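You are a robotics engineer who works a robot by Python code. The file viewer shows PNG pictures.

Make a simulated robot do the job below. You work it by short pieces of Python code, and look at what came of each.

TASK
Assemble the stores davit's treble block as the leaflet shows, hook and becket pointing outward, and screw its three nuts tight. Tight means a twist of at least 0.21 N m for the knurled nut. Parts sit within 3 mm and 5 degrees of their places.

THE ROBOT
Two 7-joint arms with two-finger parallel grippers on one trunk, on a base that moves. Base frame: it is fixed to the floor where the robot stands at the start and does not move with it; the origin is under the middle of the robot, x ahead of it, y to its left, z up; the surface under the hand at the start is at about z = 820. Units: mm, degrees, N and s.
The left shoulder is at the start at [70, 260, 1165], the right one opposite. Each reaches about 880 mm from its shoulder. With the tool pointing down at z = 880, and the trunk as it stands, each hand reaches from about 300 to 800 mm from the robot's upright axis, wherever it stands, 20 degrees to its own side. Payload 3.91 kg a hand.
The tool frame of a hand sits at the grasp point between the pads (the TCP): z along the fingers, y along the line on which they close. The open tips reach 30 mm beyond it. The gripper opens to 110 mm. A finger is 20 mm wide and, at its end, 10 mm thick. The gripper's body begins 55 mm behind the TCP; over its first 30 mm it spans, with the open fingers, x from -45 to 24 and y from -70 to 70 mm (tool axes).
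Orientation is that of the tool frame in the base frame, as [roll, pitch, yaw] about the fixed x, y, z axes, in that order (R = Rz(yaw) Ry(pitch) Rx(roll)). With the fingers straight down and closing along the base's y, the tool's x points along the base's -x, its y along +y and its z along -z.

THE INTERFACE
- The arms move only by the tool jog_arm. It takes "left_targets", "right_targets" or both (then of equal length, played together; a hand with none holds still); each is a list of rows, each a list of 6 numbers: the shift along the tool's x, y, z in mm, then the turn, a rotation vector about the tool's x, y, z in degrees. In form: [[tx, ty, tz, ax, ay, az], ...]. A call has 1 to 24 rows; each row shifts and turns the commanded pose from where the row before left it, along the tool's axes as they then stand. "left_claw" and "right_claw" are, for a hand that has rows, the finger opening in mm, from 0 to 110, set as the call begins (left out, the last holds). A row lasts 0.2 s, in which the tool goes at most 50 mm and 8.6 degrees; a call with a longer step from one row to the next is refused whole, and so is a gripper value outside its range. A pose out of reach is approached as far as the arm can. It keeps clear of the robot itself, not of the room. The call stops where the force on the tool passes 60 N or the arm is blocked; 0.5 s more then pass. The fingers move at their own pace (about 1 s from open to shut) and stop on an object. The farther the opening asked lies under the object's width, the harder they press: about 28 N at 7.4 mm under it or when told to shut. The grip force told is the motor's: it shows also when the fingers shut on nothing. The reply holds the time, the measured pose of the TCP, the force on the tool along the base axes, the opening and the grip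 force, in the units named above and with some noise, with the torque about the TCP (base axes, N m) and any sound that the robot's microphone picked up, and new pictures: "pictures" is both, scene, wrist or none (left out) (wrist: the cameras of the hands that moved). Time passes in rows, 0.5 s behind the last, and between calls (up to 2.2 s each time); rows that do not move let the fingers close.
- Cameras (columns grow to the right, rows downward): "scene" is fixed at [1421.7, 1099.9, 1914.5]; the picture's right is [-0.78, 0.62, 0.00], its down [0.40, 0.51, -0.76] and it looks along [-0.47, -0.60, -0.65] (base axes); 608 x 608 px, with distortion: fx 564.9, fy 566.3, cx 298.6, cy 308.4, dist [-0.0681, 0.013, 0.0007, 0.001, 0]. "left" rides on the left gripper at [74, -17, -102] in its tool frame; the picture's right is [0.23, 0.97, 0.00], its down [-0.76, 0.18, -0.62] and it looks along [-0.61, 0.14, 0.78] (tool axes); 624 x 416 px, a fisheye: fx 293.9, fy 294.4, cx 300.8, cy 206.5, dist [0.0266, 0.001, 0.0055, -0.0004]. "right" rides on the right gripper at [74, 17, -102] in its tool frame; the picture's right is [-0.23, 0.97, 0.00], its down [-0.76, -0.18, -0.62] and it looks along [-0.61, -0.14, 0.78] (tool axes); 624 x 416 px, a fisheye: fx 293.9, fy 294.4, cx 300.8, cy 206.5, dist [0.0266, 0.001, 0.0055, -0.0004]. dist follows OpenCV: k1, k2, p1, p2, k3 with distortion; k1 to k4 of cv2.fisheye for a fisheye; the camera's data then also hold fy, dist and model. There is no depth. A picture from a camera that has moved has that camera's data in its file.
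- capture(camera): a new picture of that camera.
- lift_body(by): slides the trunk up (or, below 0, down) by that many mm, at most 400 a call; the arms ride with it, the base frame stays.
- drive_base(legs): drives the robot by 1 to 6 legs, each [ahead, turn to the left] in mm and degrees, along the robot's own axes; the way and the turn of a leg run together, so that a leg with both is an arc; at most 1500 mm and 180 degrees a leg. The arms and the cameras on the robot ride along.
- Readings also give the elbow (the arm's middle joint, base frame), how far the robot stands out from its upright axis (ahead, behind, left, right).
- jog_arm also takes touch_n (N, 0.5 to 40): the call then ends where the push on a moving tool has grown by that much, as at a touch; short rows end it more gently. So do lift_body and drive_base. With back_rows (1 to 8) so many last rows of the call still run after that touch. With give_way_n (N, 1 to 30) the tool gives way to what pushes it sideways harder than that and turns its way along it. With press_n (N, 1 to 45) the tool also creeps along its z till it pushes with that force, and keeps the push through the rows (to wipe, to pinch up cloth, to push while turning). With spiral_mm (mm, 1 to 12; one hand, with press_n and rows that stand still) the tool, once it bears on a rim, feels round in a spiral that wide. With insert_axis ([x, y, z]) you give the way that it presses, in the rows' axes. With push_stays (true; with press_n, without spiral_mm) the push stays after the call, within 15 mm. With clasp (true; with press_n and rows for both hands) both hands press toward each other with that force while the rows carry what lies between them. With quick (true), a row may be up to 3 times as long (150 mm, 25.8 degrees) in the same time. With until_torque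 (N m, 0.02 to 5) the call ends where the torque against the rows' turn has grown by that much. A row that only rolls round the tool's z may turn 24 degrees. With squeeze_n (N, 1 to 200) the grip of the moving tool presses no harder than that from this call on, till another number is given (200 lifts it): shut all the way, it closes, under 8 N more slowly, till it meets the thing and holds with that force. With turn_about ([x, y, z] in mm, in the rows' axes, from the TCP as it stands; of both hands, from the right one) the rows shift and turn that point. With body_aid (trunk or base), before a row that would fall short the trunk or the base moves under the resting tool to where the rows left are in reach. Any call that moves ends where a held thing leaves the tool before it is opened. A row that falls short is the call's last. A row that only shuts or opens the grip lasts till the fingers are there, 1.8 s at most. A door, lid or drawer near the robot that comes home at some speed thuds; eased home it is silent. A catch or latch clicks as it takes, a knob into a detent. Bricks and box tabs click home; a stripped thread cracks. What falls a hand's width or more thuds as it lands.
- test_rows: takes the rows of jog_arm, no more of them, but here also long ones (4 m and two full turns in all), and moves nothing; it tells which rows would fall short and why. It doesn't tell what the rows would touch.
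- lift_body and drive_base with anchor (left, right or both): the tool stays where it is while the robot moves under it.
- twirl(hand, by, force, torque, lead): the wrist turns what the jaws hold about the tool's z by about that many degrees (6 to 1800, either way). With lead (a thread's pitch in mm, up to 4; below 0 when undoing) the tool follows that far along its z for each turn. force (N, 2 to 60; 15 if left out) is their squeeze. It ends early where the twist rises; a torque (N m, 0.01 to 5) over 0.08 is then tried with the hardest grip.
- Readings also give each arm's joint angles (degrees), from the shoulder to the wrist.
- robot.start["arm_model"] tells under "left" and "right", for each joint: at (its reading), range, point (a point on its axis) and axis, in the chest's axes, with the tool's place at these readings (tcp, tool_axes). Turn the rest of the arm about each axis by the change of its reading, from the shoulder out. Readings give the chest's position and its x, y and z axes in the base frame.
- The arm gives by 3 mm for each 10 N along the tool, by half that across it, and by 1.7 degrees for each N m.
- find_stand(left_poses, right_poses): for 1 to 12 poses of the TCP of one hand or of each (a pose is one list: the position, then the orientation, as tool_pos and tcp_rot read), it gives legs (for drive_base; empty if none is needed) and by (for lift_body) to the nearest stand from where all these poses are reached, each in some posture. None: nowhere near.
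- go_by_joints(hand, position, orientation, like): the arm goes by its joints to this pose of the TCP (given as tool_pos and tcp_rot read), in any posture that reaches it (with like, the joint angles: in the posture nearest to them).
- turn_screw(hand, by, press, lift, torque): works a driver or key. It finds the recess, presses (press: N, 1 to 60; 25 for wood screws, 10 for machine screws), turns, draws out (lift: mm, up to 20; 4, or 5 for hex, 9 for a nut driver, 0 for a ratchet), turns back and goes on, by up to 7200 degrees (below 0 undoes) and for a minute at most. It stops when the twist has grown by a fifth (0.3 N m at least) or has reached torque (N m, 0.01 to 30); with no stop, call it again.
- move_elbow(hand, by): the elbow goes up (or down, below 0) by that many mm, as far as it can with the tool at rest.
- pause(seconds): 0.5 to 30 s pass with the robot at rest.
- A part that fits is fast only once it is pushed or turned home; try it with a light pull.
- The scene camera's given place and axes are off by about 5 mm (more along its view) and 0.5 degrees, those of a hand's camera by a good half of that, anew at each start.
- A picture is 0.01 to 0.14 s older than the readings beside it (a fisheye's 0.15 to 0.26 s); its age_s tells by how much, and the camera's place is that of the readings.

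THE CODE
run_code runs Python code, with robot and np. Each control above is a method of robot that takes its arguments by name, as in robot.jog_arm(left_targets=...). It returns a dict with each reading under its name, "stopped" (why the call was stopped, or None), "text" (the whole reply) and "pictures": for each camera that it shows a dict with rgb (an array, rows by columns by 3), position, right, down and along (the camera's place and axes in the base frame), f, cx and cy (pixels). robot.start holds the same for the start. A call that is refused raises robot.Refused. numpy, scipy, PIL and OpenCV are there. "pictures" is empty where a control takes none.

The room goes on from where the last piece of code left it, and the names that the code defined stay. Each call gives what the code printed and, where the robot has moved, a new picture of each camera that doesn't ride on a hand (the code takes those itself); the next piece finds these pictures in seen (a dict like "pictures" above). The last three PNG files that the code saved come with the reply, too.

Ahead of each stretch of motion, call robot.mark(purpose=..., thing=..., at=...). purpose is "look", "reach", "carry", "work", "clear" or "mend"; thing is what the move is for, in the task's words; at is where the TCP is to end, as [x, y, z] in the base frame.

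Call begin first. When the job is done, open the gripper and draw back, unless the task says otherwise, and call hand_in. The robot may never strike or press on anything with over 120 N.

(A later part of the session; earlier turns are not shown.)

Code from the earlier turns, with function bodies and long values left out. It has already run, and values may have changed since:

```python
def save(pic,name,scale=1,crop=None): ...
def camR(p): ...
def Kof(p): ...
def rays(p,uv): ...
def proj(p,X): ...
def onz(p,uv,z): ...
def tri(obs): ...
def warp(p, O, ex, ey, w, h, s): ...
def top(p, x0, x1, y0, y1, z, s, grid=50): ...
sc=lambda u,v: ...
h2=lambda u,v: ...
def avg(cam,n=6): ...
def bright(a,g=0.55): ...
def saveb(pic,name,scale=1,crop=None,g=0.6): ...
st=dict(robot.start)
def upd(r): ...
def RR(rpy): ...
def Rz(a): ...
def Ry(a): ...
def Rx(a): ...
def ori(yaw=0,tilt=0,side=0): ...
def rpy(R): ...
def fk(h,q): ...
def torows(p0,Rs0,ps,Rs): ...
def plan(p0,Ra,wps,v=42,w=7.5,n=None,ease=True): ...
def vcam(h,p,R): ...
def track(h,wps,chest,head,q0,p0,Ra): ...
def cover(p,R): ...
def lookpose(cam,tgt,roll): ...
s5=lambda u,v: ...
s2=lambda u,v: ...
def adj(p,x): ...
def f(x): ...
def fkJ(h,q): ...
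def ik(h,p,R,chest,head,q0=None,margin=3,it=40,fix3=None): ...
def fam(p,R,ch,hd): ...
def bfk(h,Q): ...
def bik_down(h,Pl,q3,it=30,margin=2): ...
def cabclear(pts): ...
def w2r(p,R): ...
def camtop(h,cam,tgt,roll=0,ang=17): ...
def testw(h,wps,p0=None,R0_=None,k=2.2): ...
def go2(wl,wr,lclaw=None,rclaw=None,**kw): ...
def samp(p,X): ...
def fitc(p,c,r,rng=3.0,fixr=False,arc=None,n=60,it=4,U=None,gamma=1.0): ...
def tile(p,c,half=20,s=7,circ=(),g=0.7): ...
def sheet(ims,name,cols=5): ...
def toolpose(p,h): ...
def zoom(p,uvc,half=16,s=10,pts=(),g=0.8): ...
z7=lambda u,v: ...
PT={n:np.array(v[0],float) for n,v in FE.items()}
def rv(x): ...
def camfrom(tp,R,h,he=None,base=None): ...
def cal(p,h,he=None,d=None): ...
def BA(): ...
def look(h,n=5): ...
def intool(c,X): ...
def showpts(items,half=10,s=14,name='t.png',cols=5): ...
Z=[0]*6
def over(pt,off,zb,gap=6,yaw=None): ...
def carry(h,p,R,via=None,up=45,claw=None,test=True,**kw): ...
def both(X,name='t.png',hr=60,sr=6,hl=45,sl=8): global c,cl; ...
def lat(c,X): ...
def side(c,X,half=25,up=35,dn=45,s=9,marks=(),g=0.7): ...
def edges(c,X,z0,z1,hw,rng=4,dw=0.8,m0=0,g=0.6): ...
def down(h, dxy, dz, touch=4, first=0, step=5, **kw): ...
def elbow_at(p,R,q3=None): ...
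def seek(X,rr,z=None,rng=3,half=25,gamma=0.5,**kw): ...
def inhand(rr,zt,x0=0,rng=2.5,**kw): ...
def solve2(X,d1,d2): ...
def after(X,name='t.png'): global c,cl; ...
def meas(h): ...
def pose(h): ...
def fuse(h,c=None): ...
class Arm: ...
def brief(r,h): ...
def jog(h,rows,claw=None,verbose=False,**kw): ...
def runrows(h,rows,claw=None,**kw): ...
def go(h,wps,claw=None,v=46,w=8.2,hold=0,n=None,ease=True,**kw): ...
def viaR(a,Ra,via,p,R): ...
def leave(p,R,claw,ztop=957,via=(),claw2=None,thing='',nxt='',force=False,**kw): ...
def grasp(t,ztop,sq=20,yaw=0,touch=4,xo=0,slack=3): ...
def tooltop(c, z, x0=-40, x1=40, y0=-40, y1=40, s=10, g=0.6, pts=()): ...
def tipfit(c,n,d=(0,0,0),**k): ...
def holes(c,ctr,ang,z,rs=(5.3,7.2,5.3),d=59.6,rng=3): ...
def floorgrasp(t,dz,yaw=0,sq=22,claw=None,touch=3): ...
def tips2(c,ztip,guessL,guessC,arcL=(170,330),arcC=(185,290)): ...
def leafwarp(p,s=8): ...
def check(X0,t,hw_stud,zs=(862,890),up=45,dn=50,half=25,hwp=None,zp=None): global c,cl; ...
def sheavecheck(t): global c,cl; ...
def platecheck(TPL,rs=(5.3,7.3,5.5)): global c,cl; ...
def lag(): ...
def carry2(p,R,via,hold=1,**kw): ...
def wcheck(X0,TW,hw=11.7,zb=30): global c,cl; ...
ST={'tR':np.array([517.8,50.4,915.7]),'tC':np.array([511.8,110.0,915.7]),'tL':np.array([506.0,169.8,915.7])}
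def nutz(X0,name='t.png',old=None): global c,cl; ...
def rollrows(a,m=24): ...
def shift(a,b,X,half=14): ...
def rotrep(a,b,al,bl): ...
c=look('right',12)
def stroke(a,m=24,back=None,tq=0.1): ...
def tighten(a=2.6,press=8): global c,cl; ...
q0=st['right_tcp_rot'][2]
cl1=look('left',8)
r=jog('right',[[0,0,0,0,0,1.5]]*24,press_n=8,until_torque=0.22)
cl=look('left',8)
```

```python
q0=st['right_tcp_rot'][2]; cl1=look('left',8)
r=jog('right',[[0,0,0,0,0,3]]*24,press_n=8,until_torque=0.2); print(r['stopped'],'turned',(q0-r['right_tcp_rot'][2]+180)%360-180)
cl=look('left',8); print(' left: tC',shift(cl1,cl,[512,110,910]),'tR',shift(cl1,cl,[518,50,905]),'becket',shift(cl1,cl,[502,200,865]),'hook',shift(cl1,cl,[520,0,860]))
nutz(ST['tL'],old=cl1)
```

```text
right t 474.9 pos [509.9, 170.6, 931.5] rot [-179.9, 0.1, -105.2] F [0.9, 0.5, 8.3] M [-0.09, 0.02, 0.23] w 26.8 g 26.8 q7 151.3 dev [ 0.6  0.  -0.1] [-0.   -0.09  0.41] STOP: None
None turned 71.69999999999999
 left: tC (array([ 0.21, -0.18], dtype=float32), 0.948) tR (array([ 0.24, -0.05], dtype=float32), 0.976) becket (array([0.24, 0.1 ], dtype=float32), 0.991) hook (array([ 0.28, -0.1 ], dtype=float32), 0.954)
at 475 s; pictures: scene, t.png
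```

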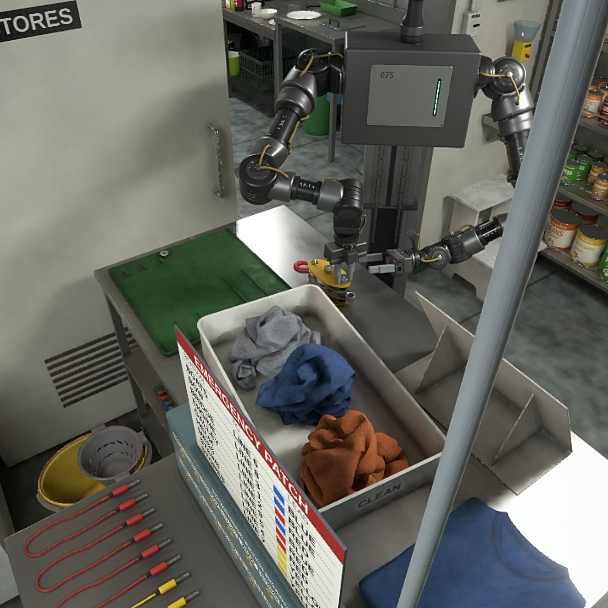

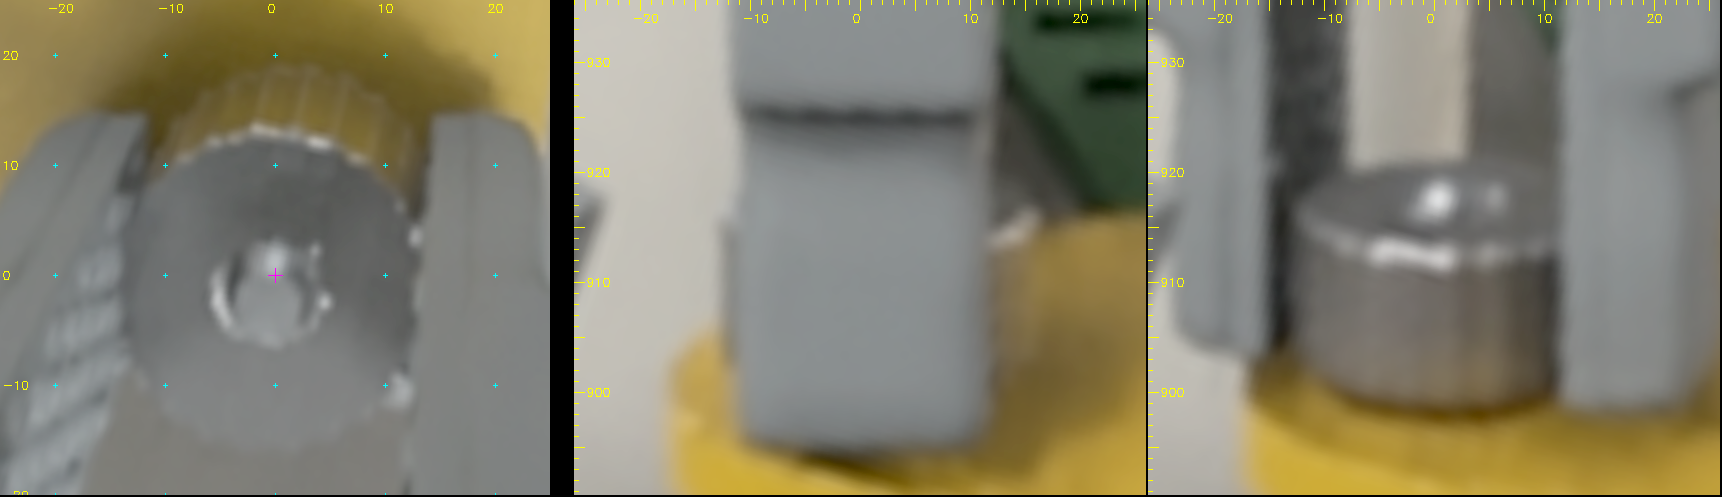

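```python
r=jog('right',[[0,0,-0.5]]+rollrows(-150),claw=36)
r=jog('right',[Z],claw=0,squeeze_n=200)
q0=st['right_tcp_rot'][2]; cl1=look('left',8)
r=jog('right',[Z]+[[0,0,0,0,0,2]]+[[0,0,0,0,0,5]]*21,press_n=8,until_torque=0.36); print(r['stopped'],'turned',(q0-r['right_tcp_rot'][2]+180)%360-180)
print([l for l in r['text'].split('\n') if 'sound' in l.lower() or 'heard' in l.lower()])
cl=look('left',8); print(' left: tC',shift(cl1,cl,[512,110,910]),'tR',shift(cl1,cl,[518,50,905]),'becket',shift(cl1,cl,[502,200,865]),'hook',shift(cl1,cl,[520,0,860]))
nutz(ST['tL'],old=cl1)
```

```text
right t 477.4 pos [508.3, 169.7, 930.2] rot [179.8, 0.0, 44.4] F [-2.9, -1.4, 3.4] M [0.03, 0.01, 0.04] w 35.9 g 0.0 q7 5.5 dev [-1.4 -0.5 -1.9] [-0.25 -0.06  0.02] STOP: None
right t 478.0 pos [508.3, 168.9, 929.0] rot [-179.9, 0.2, 44.6] F [-2.0, -2.0, 5.8] M [-0.08, 0.06, -0.1] w 27.2 g 28.2 q7 4.8 dev [-0.2 -1.4 -2.2] [-0.08  0.31  0.2 ] STOP: None
right t 480.2 pos [508.8, 169.4, 928.9] rot [-179.9, -0.3, 39.6] F [0.6, -0.5, 3.1] M [-0.29, 0.08, -0.17] w 26.8 g 28.0 q7 10.2 dev [ 0.2 -0.8 -2.1] [ -0.1   -0.41 102.18] STOP: stopped in row 5 (right hand): the torque grew by the amount asked; the commanded pose is 
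stopped in row 5 (right hand): the torque grew by the amount asked; the commanded pose is now the measured one turned 5.0
[]
 left: tC (array([ 0.62, -0.22], dtype=float32), 0.981) tR (array([0.38, 0.08], dtype=float32), 0.973) becket (array([ 0.24, -0.18], dtype=float32), 0.991) hook (array([0.53, 0.05], dtype=float32), 0.997)
at 482 s; pictures: scene, t.png
```

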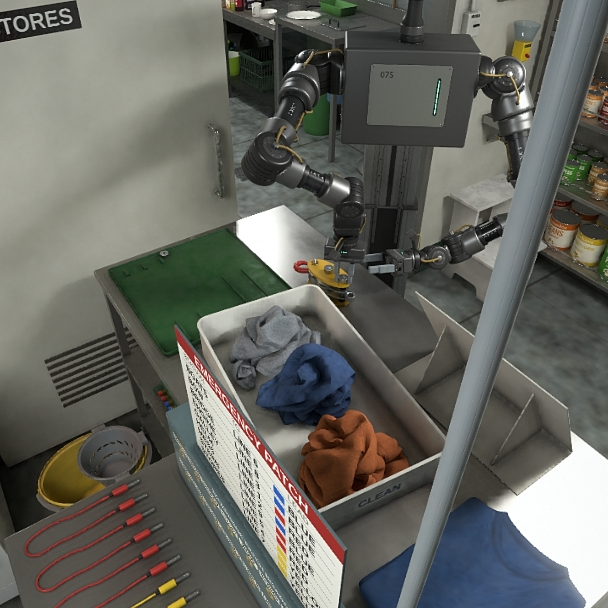

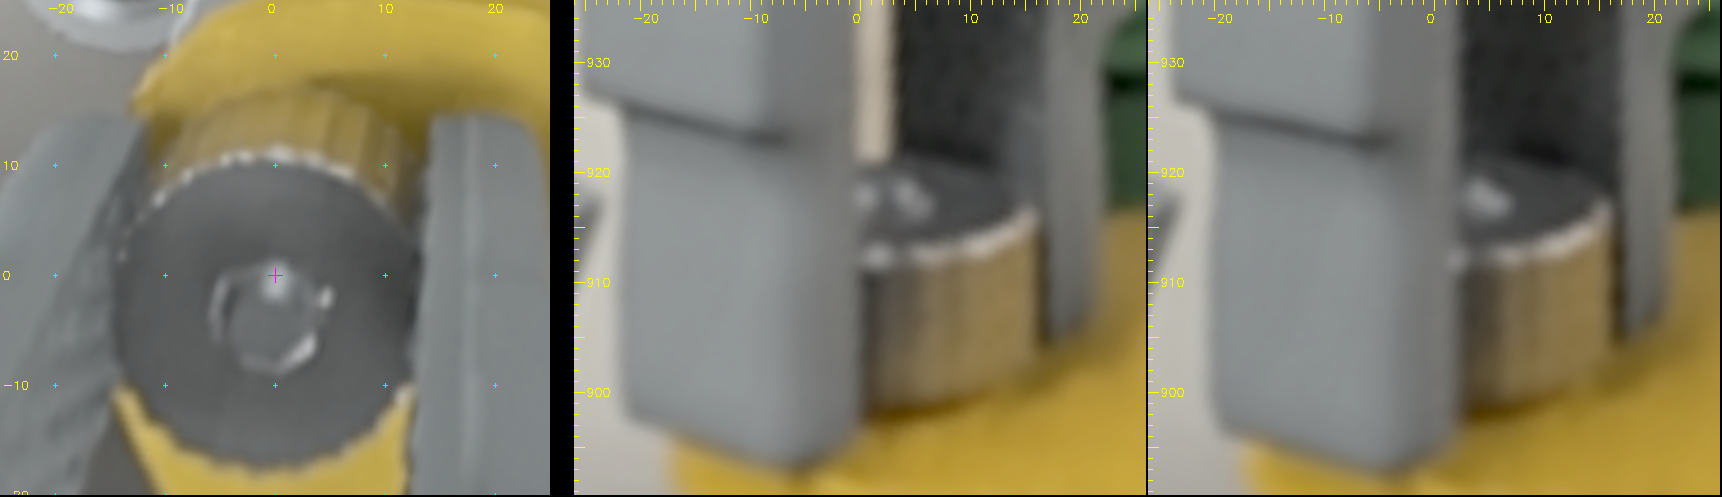

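```python
robot.mark(purpose='mend',thing='second knurled nut',at=[509.,170.,932.5])
r=jog('right',[[0,0,-0.8],[-0.6,0,-3.4],Z],claw=33)
r=jog('right',[Z],claw=0,squeeze_n=200)
robot.mark(purpose='work',thing='second knurled nut',at=[509.,170.,932.])
q0=st['right_tcp_rot'][2]; cl1=look('left',8)
r=jog('right',[[0,0,0,0,0,2]]+[[0,0,0,0,0,5]]*12+[[0,0,0,0,0,3],[0,0,0,0,0,1]],press_n=3,until_torque=0.5); print(r['stopped'],'turned',(q0-r['right_tcp_rot'][2]+180)%360-180)
print([l for l in r['text'].split('\n') if 'sound' in l.lower() or 'heard' in l.lower()])
cl=look('left',8); print(' left: tC',shift(cl1,cl,[512,110,910]),'tR',shift(cl1,cl,[518,50,905]),'becket',shift(cl1,cl,[502,200,865]),'hook',shift(cl1,cl,[520,0,860]))
nutz(ST['tL'],old=cl1)
```

```text
right t 483.9 pos [509.0, 168.6, 933.7] rot [-179.9, -0.3, 39.8] F [-0.3, 0.5, 0.3] M [-0.02, -0.03, 0.02] w 33.1 g 0.1 q7 10.7 dev [0.3 0.3 0.6] [-0.04  0.03  0.2 ] STOP: None
right t 484.7 pos [509.0, 169.0, 933.6] rot [-179.9, -0.2, 39.8] F [1.1, -0.8, 1.0] M [0.01, 0.06, -0.03] w 26.7 g 28.1 q7 10.6 dev [0.2 0.5 0.3] [-0.04  0.07  0.09] STOP: None
right t 489.0 pos [508.0, 170.9, 933.8] rot [180.0, -0.3, -23.9] F [-1.9, 0.2, -0.1] M [-0.04, 0.0, -0.11] w 26.9 g 27.9 q7 73.0 dev [-1.2  1.8  0.5] [-0.37 -0.07  2.42] STOP: stopped in row 15 (right hand): the torque grew by the amount asked; the commanded pose is
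stopped in row 15 (right hand): the torque grew by the amount asked; the commanded pose is now the measured one turned 63.69999999999999
[]
 left: tC (array([-0.46,  0.03], dtype=float32), 0.918) tR (array([-0.08,  0.03], dtype=float32), 0.995) becket (array([-0.19,  0.2 ], dtype=float32), 0.989) hook (array([ 0.02, -0.09], dtype=float32), 0.997)
at 489 s; pictures: scene, t.png
```

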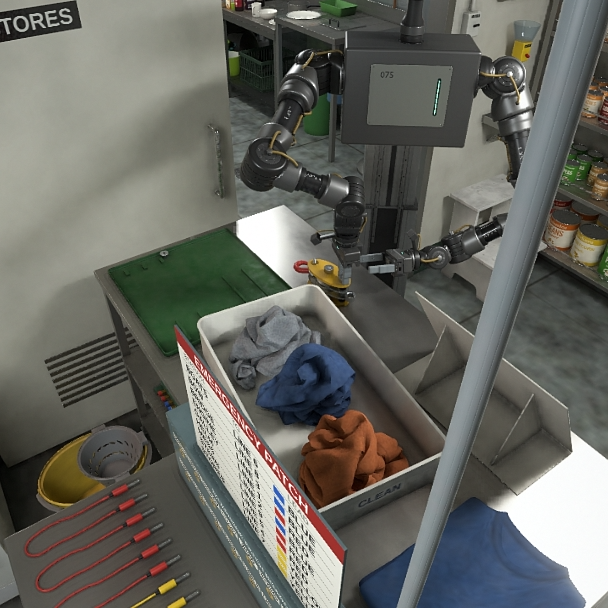

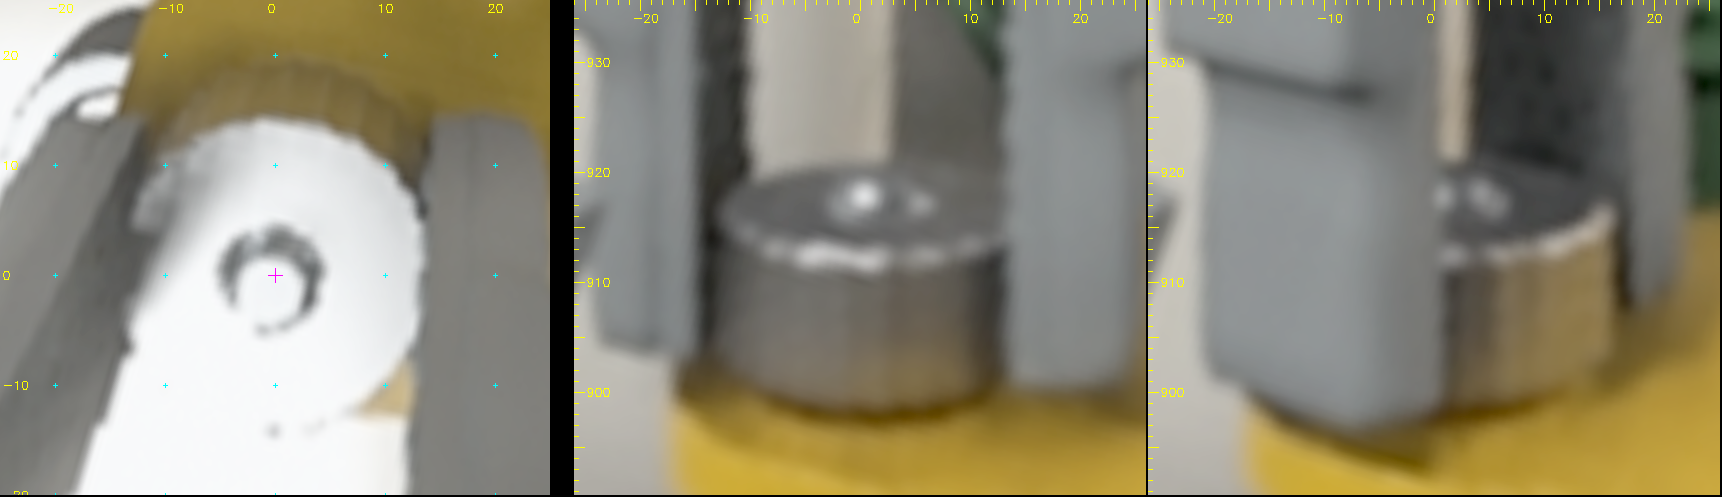

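```python
KEYS=set(r.keys()); print(KEYS)
r=tighten(2.7,press=6); print(set(r.keys())-KEYS)
```

```text
{'left_tool_pos', 'left_elbow', 'left_joint angles', 'right_elbow', 'right_moment', 'trunk travel left (down, up)', "right joints allow a turn about the tool's z of", 'time_s', 'chest position', 'right_wrist_force', 'stands out', 'chest axes', 'left_gripper_width', 'left_moment', 'text', 'right_gripper_width', 'right_tool_pos', 'right_joint angles', 'right_finger_force', 'left_tcp_rot', 'stopped in row 15 (right hand)', 'pictures', 'stopped', 'left_finger_force', 'right_tcp_rot', 'robot x, y, heading', 'left_wrist_force'}
right t 490.6 pos [507.9, 170.9, 933.8] rot [-179.9, -0.4, -24.8] F [0.1, -0.2, 6.4] M [-0.07, -0.05, 0.62] w 26.9 g 28.0 q7 73.9 dev [ 0.9  0.1 -0.5] [-0.05 -0.13  1.83] STOP: None
turned 0.9000000000000057 Mz 0.62 []
 left: tC (array([0.12, 0.12], dtype=float32), 0.977) tR (array([-0.11,  0.01], dtype=float32), 0.988) becket (array([-0.03,  0.05], dtype=float32), 0.998) hook (array([-0.02,  0.07], dtype=float32), 0.996)
set()
at 491 s; pictures: scene
```

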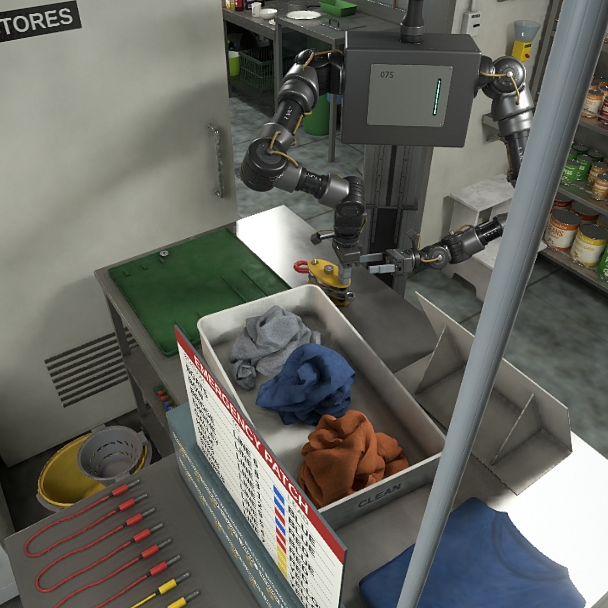

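```python
p=np.array([810.,-372.,884.]); R=ori(-97)
r=leave(p,R,40,ztop=958,via=[(565,50,958),(785,-325,915)],thing='second knurled nut',nxt='third knurled nut')
if r:
    c=look('right',8); cl=look('left',8)
    cc,r_=seek(np.array([810,-372,837.]),14.0,rng=4); t=intool(c,cc)
    save(c,'a.png',1.5)
    sheet([tooltop(c,832,-40,45,-50,50,9),side(cl,PT['tC'],90,up=25,dn=95,s=5)],'t.png'); print(lag())
```

```text
every row is in reach (array([  45.,   87., -113.,   73.,  -22.,   14., -130.]), np.float64(0.0), array([ 678., -360., 1351.]), 155)
right t 495.4 pos [806.2, -373.9, 881.7] rot [-179.8, 0.0, 82.9] F [-0.7, 0.2, -0.2] M [0.01, 0.0, -0.02] w 40.0 g 0.2 q7 -128.5 dev [-3.3 -1.2 -2.4] [ 0.05  0.23 -0.25] STOP: None
elbow [677.5, -358.9, 1351.5] chest [144.8, -0.4, 1390.2]
found [ 810.02 -371.91  837.  ] r 14.45 e 0.12 tool [ 0.85  2.88 44.5 ]
[-1.96 -0.7  -1.44]
at 495 s; pictures: scene, a.png, t.png
```

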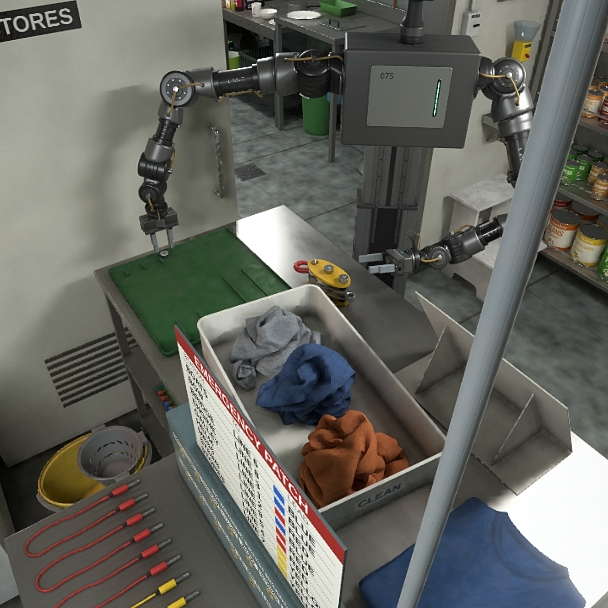

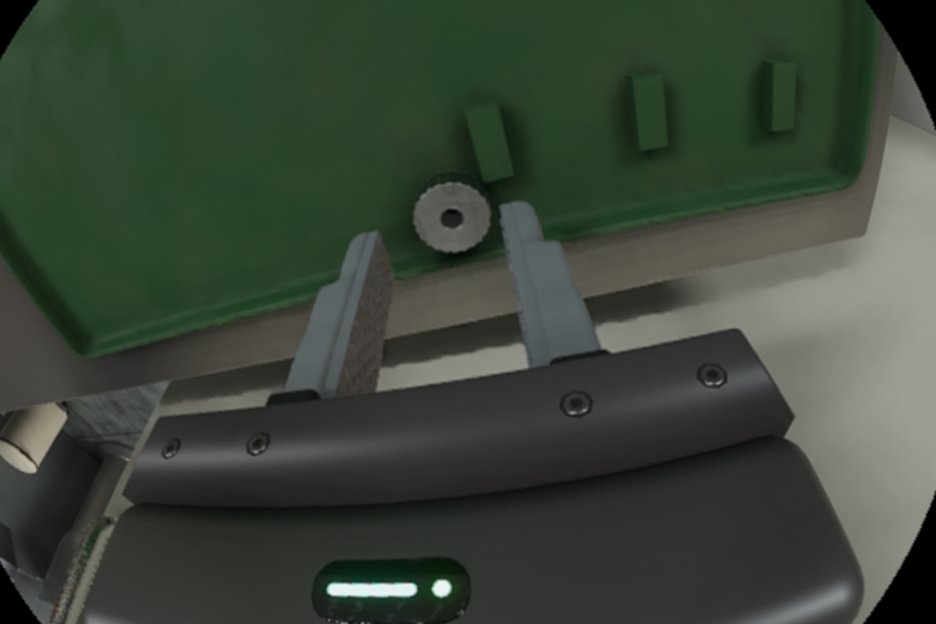

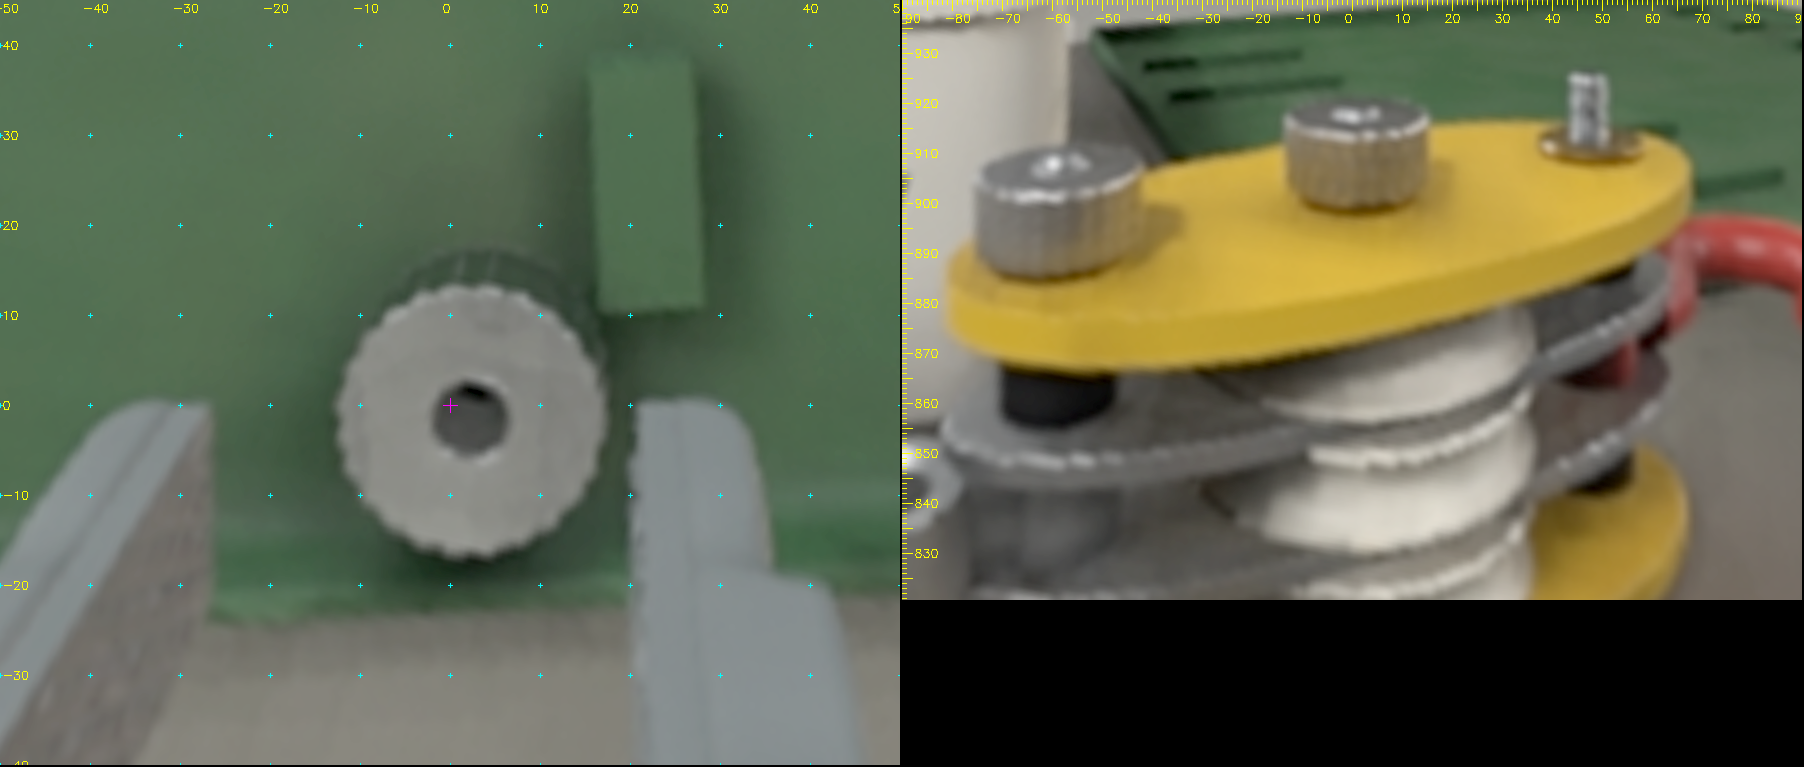

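```python
tt=t+pose('right')[1].T@(0.7*lag()); tt[1]-=0.25; tt[0]-=0.3; print(tt)
dz=tt[2]-18.6; z0=pose('right')[0][2]
rows=[[tt[0]/2,(tt[1]+0.3)/2,4,0,0,5],[tt[0]/2,(tt[1]+0.3)/2,5,0,0,5]]+[[0,0,(dz-9)/3]]*3
r=jog('right',rows,claw=37,touch_n=4)
if not r['stopped']:
    r=jog('right',[Z],claw=0,squeeze_n=200)
    c=look('right',8); z0=c['tp'][2]; zt=z0-837; cc,r_,t=inhand(14.2,zt,0)
    robot.mark(purpose='carry',thing='third knurled nut',at=[517.,50.5,940.])
    r=jog('right',[[0,0,-2],[0,0,-4],[0,0,-8],[0,0,-10]])
    c=look('right',8); cc,r_,t=inhand(14.2,zt,t[0])
    a,ra,e=fitc(c,cc,4.0,rng=1.5,gamma=0.5); ta=intool(c,a); print(z0,ta,ra,e)
    sheet([tooltop(c,cc[2],-20,25,-25,25,18)],'u.png')
else:
    c=look('right',8); sheet([tooltop(c,832,-40,45,-50,50,9)],'u.png')
```

```text
[-0.11  1.32 45.51]
right t 496.9 pos [807.7, -377.4, 864.9] rot [-179.8, 0.0, 72.6] F [0.6, 0.4, -0.4] M [-0.02, 0.03, 0.02] w 37.2 g 0.1 q7 -116.0 dev [-2.9 -3.9  8.9] [ 0.06  0.13 -0.35] STOP: stopped in row 5 (right hand): the force on the tool changed by as much as was asked; the
at 497 s; pictures: scene, u.png
```

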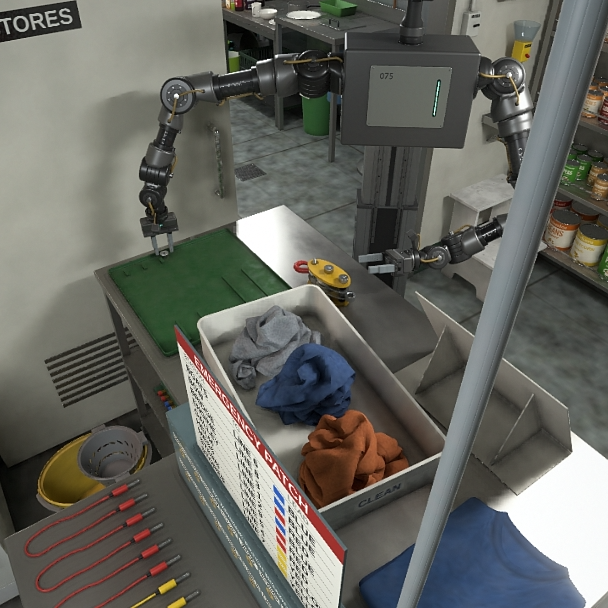

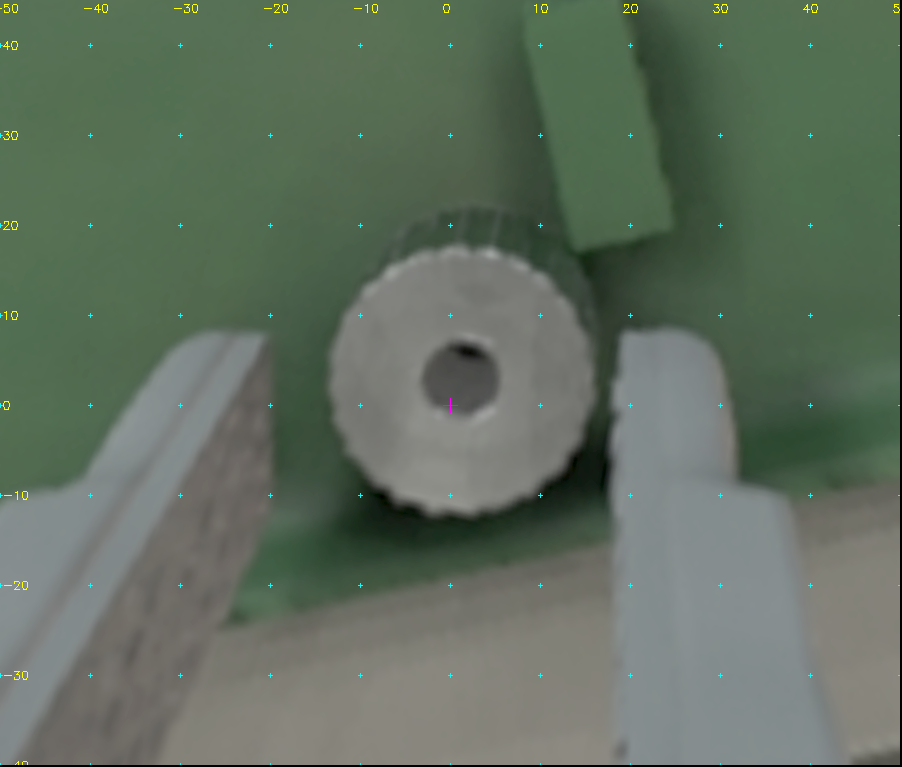

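```python
robot.mark(purpose='reach',thing='third knurled nut',at=[810.,-372.,855.6])
cc,r_=seek(cc,14.2,rng=3); t=intool(c,cc); dz=t[2]-18.8
r=jog('right',[[t[0]*0.5,t[1]*0.5,-0.8],[t[0]*0.5-0.2,t[1]*0.5,0.8],[0,0,dz/3],[0,0,dz/3],[0,0,dz/3]],touch_n=4)
c=look('right',8); cc,r_=seek(cc,14.2,rng=3); t=intool(c,cc)
sheet([tooltop(c,832,-40,45,-50,50,9)],'u.png')
```

```text
found [ 810.18 -371.54  837.  ] r 14.31 e 0.1 tool [ 5.35  1.88 28.14]
right t 498.4 pos [810.7, -372.4, 856.9] rot [-179.7, 0.0, 72.6] F [-0.5, -0.4, 0.1] M [0.03, 0.03, -0.03] w 37.4 g 0.0 q7 -114.7 dev [0.  0.3 1.3] [ 0.11  0.18 -0.3 ] STOP: None
found [ 810.7  -371.23  837.  ] r 14.5 e 0.16 tool [ 0.44  0.13 19.98]
at 498 s; pictures: scene, u.png
```

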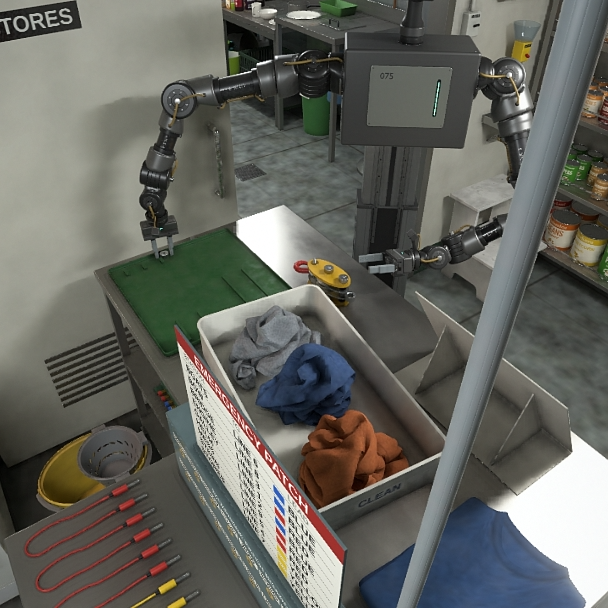

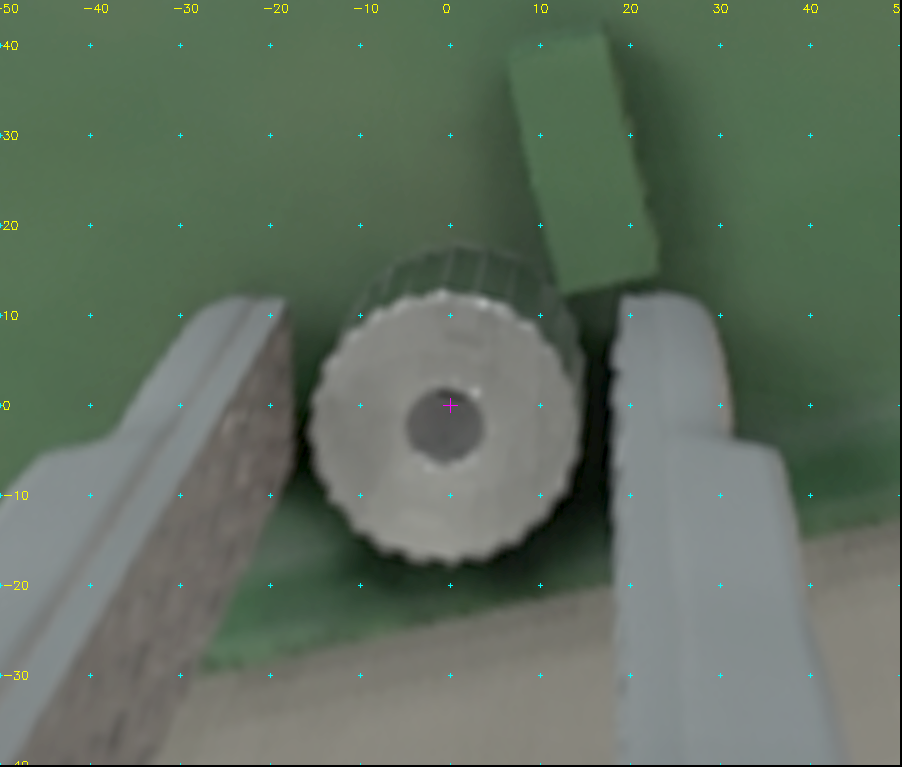

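```python
r=jog('right',[Z],claw=0,squeeze_n=200)
c=look('right',8); z0=c['tp'][2]; zt=z0-837; cc,r_,t=inhand(14.2,zt,0)
robot.mark(purpose='carry',thing='third knurled nut',at=[517.,51.,940.])
r=jog('right',[[0,0,-2],[0,0,-4],[0,0,-8],[0,0,-10]])
c=look('right',8); cc,r_,t2=inhand(14.2,zt,t[0])
a,ra,e=fitc(c,cc,4.0,rng=1.5,gamma=0.5); ta=intool(c,a); print(z0,ta,ra,e)
sheet([tooltop(c,cc[2],-20,25,-25,25,14)],'u.png')
if 26<r['right_gripper_width']<29.5 and np.linalg.norm(t2-t)<0.7:
    TN=np.array([t2[0],t2[1],zt]); ZBN=zt+12.6
    ST['tR']=np.array([517.2,51.0,915.7])
    pS,RS=over(ST['tR'],TN,ZBN,gap=5,yaw=-25); print(pS)
    r=carry2(pS,RS,[(785,-330,915),(560,0,960)],hold=3)
    if r:
        pc=wcheck(ST['tR'],TN); save(c,'a.png',1.5)
```

```text
right t 498.9 pos [810.9, -372.4, 856.8] rot [-179.7, 0.0, 72.6] F [0.6, -0.1, 1.0] M [0.02, 0.0, 0.02] w 28.0 g 27.4 q7 -114.7 dev [0.2 0.2 0.7] [ 0.09  0.15 -0.24] STOP: None
in hand [-0.42  0.24 19.88] r 14.47 e 0.21
right t 500.2 pos [808.9, -371.9, 881.2] rot [-179.7, 0.0, 72.6] F [0.3, 0.7, -0.3] M [0.0, -0.01, 0.02] w 28.0 g 28.1 q7 -118.5 dev [-1.6  0.2  0.4] [ 0.06  0.13 -0.2 ] STOP: None
in hand [-0.05  0.16 19.88] r 14.15 e 0.22
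856.8801266891402 [-0.18  0.08 19.88] 3.9105537647085384 0.14088144908382472
[517.08  50.88 953.18]
right t 503.6 pos [518.5, 53.5, 952.7] rot [179.7, 0.1, 154.7] F [0.1, 0.3, -1.1] M [-0.01, 0.01, -0.02] w 26.6 g 28.2 q7 -98.9 dev [1.7 3.3 0.1] [ 0.19 -0.17 -0.34] STOP: None
elbow [735.4, -20.4, 1285.5]
part at [519.27  54.97 934.03] X0-part [-2.07 -3.97] left stud [(np.float64(2.2), np.float64(4.3), 904, 912)] lat [-0.59 -0.8   0.  ] [-0.67 -0.74  0.  ] lag [1.03 1.96 0.07]
at 504 s; pictures: scene, u.png, t.png, a.png
```

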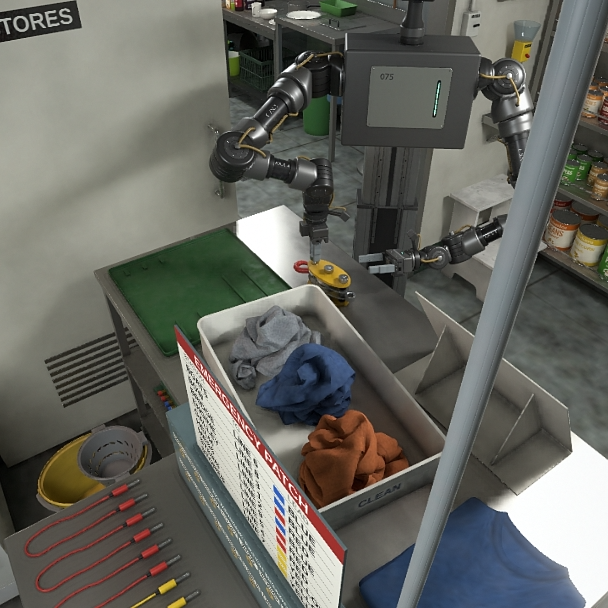

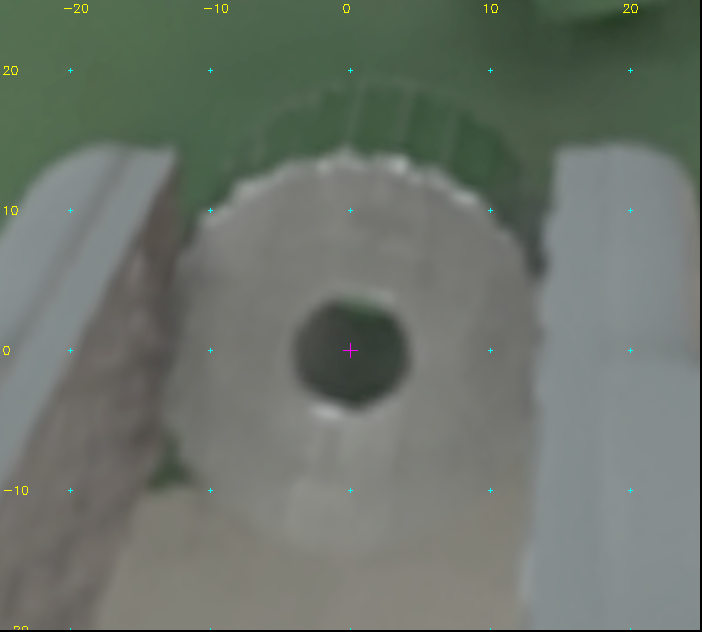

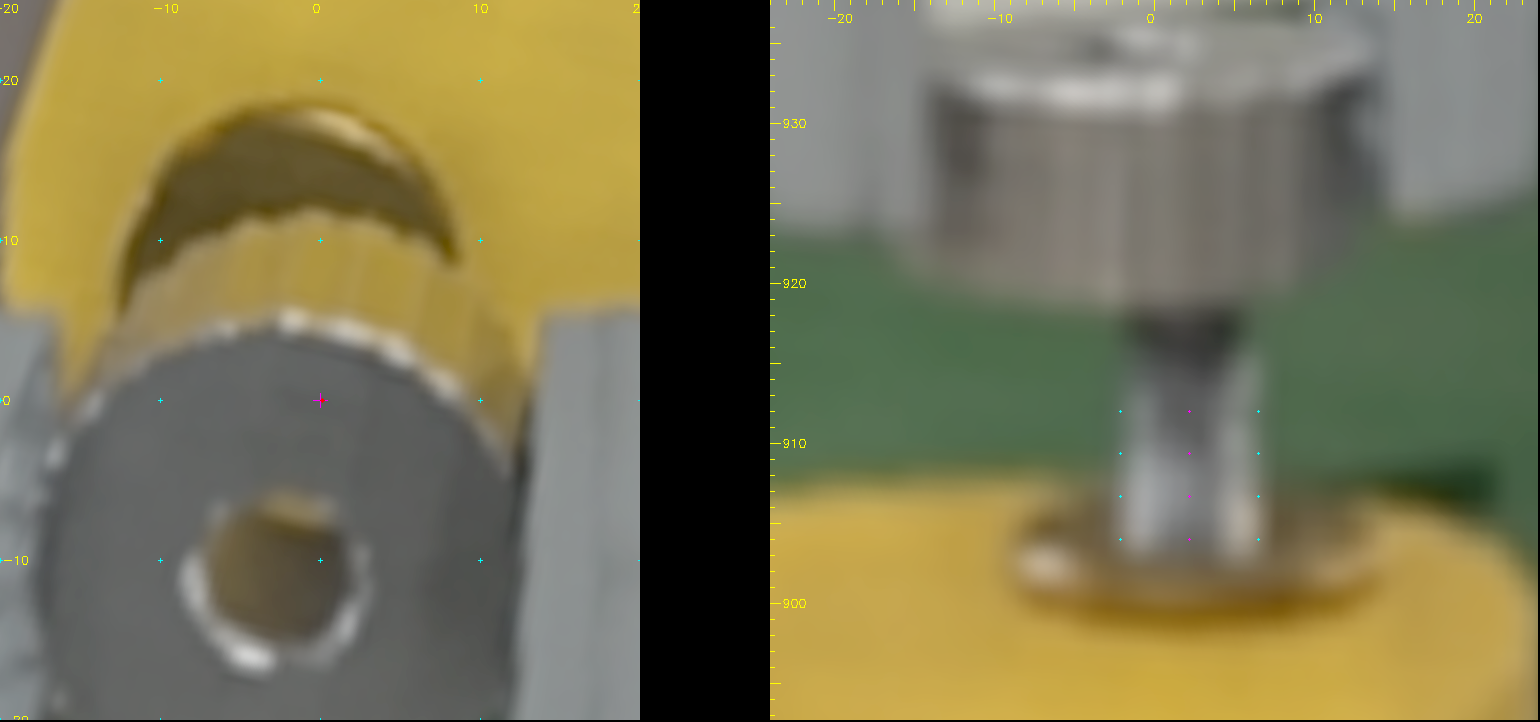

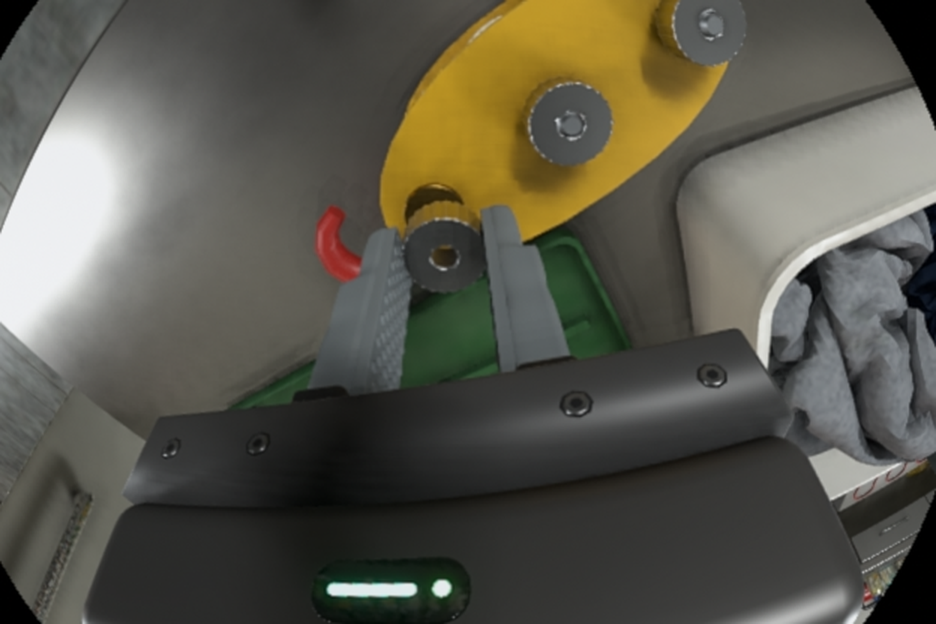

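```python
def studR():
    global c,cl
    c=look('right',10); cl=look('left',10)
    cc,r_,t=inhand(14.0,TN[2],TN[0]); a,ra,e=fitc(c,cc,4.0,rng=1.5,gamma=0.5); print('bore',intool(c,a),ra,e)
    nC,rn,e=fitc(c,[513,111,915.0],14.0,rng=2.5,gamma=0.7); print('nut C',nC,rn,e)
    nL,rl,e=fitc(c,[508.8,170.5,915.0],14.0,rng=2.5,gamma=0.7,arc=(-120,80)); print('nut L',nL,rl,e)
    wR,rw,e=fitc(c,[517.2,51,900.8],11.9,rng=2.5,gamma=0.7,fixr=True,arc=(110,235)); print('washer R',wR,e,intool(c,wR))
    u=(nC-nL)[:2]; print('row',np.degrees(np.arctan2(-u[1],-u[0])),np.linalg.norm(u)); u/=np.linalg.norm(u); S=np.r_[nC[:2]+59.7*u,915.7]; print('R',S,intool(c,S),'lag',pose('right')[1].T@lag())
    sheet([tile(c,nC,22,9,[(nC,rn)]),tile(c,nL,22,9,[(nL,rl)]),tile(c,wR,22,9,[(wR,11.9)]),side(cl,ST['tR'],22,up=22,dn=22,s=9)],'t.png')
    return nC,nL,wR,S
nC,nL,wR,S=studR()
```

```text
in hand [-0.58  0.17 19.88] r 13.71 e 0.23
bore [-0.01  0.15 19.88] 3.842604407230813 0.11627537296620266
nut C [513.53 111.42 915.  ] 14.265872094366575 0.14896475089364752
nut L [508.99 171.2  915.  ] 14.411225903065228 0.15404800854828013
washer R [517.8   50.47 900.8 ] 0.5223978666734741 [-0.63 -4.65 53.1 ]
row 94.34862096509954 59.95637305035834
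R [518.06  51.89 915.7 ] [-0.27 -3.21 38.2 ] lag [-0.1   2.22 -0.07]
at 504 s; pictures: t.png
```

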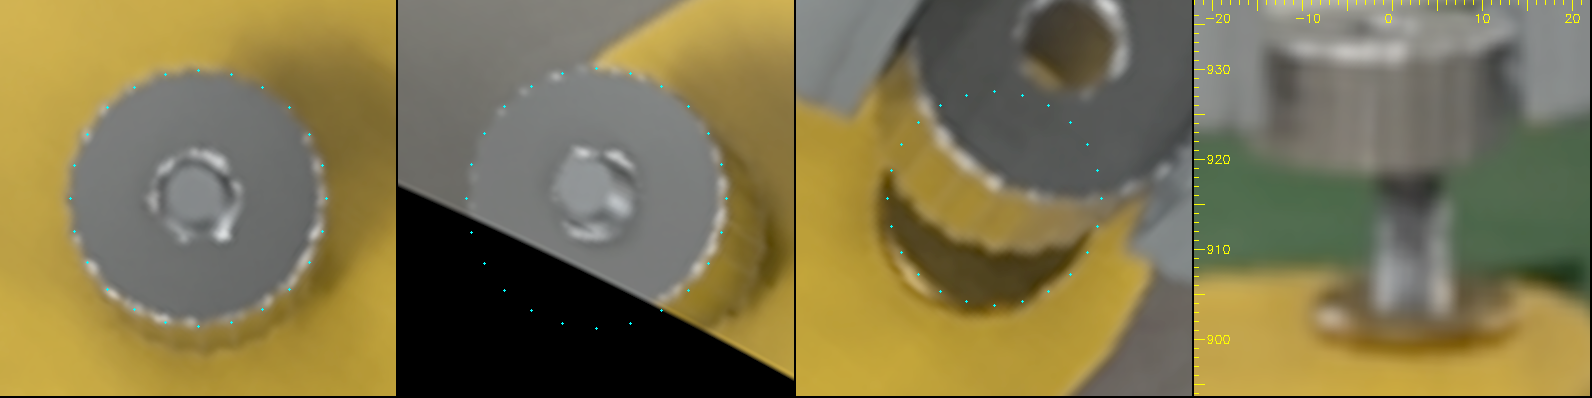

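```python
r=jog('right',[[-0.25,-1.7,3.5],Z])
nC,nL,wR,S=studR()
```

```text
right t 504.3 pos [517.4, 50.5, 948.9] rot [179.8, 0.0, 154.7] F [-0.5, 0.1, 0.6] M [0.02, 0.0, -0.01] w 26.6 g 27.7 q7 -99.6 dev [ 1.2  0.  -0. ] [ 0.09 -0.05 -0.28] STOP: None
in hand [-0.59  0.2  19.88] r 13.71 e 0.24
bore [ 0.04  0.11 19.88] 3.85321700177269 0.09591169240467874
nut C [514.46 108.85 915.  ] 14.198139744582564 0.13747327713657426
nut L [510.03 168.33 915.  ] 14.393537785421113 0.12323425997227253
washer R [519.11  48.24 900.8 ] 0.16372000645272033 [-0.65 -2.43 49.71]
row 94.25694732342056 59.644318017911175
R [518.89  49.32 915.7 ] [ 0.   -1.52 34.81] lag [-0.63  0.31  0.01]
at 504 s; pictures: scene, t.png
```

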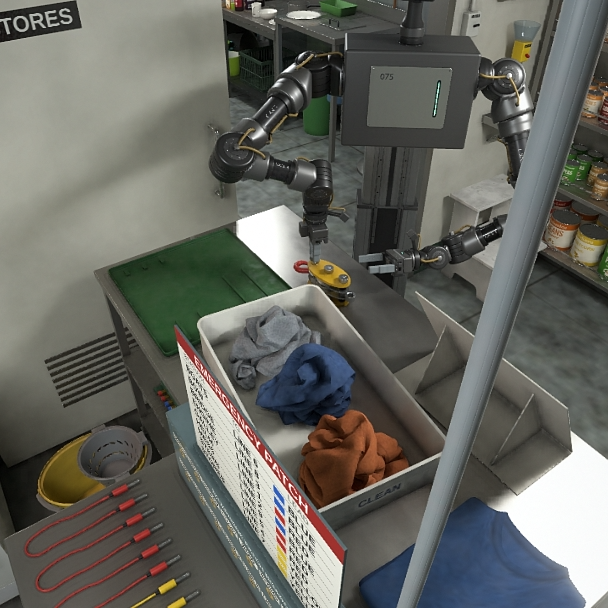

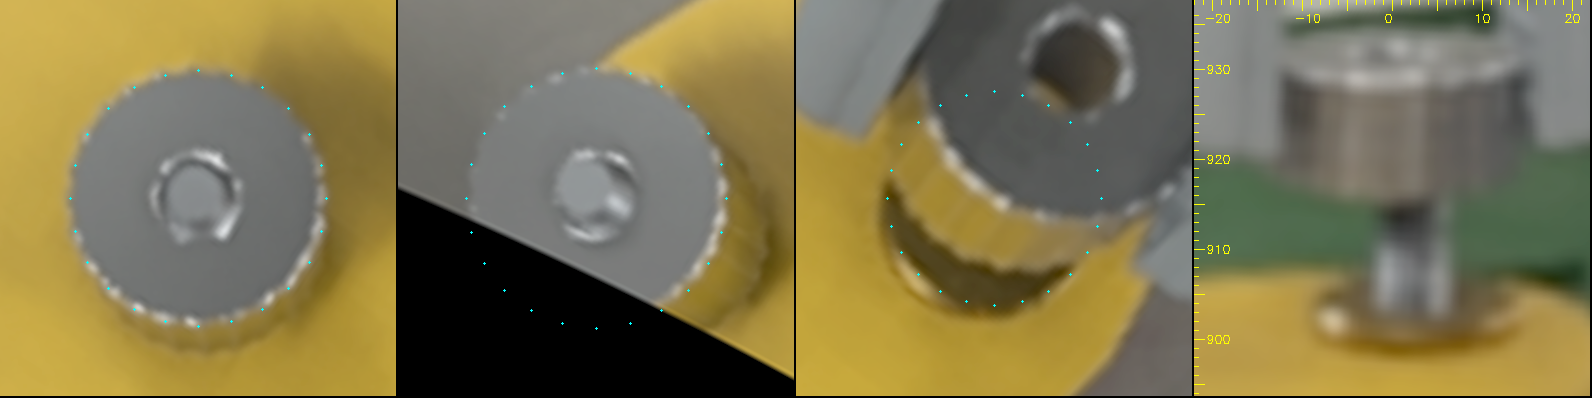

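```python
rows=[[-0.1,-1.45,0.3],[0,0,0.6]]+[[0,0,1.3]]*8
r=jog('right',rows,touch_n=4)
nutz(ST['tR']); print(c['tp'])
```

```text
right t 506.6 pos [515.8, 50.3, 941.1] rot [179.8, 0.1, 154.7] F [0.3, -0.3, 0.3] M [-0.01, 0.02, -0.02] w 26.6 g 28.1 q7 -101.2 dev [-0.7  0.9  2.1] [ 0.1  -0.1  -0.16] STOP: stopped in row 9 (right hand): the force on the tool changed by as much as was asked; the 
[517.25  49.84 939.97]
at 507 s; pictures: scene, t.png
```

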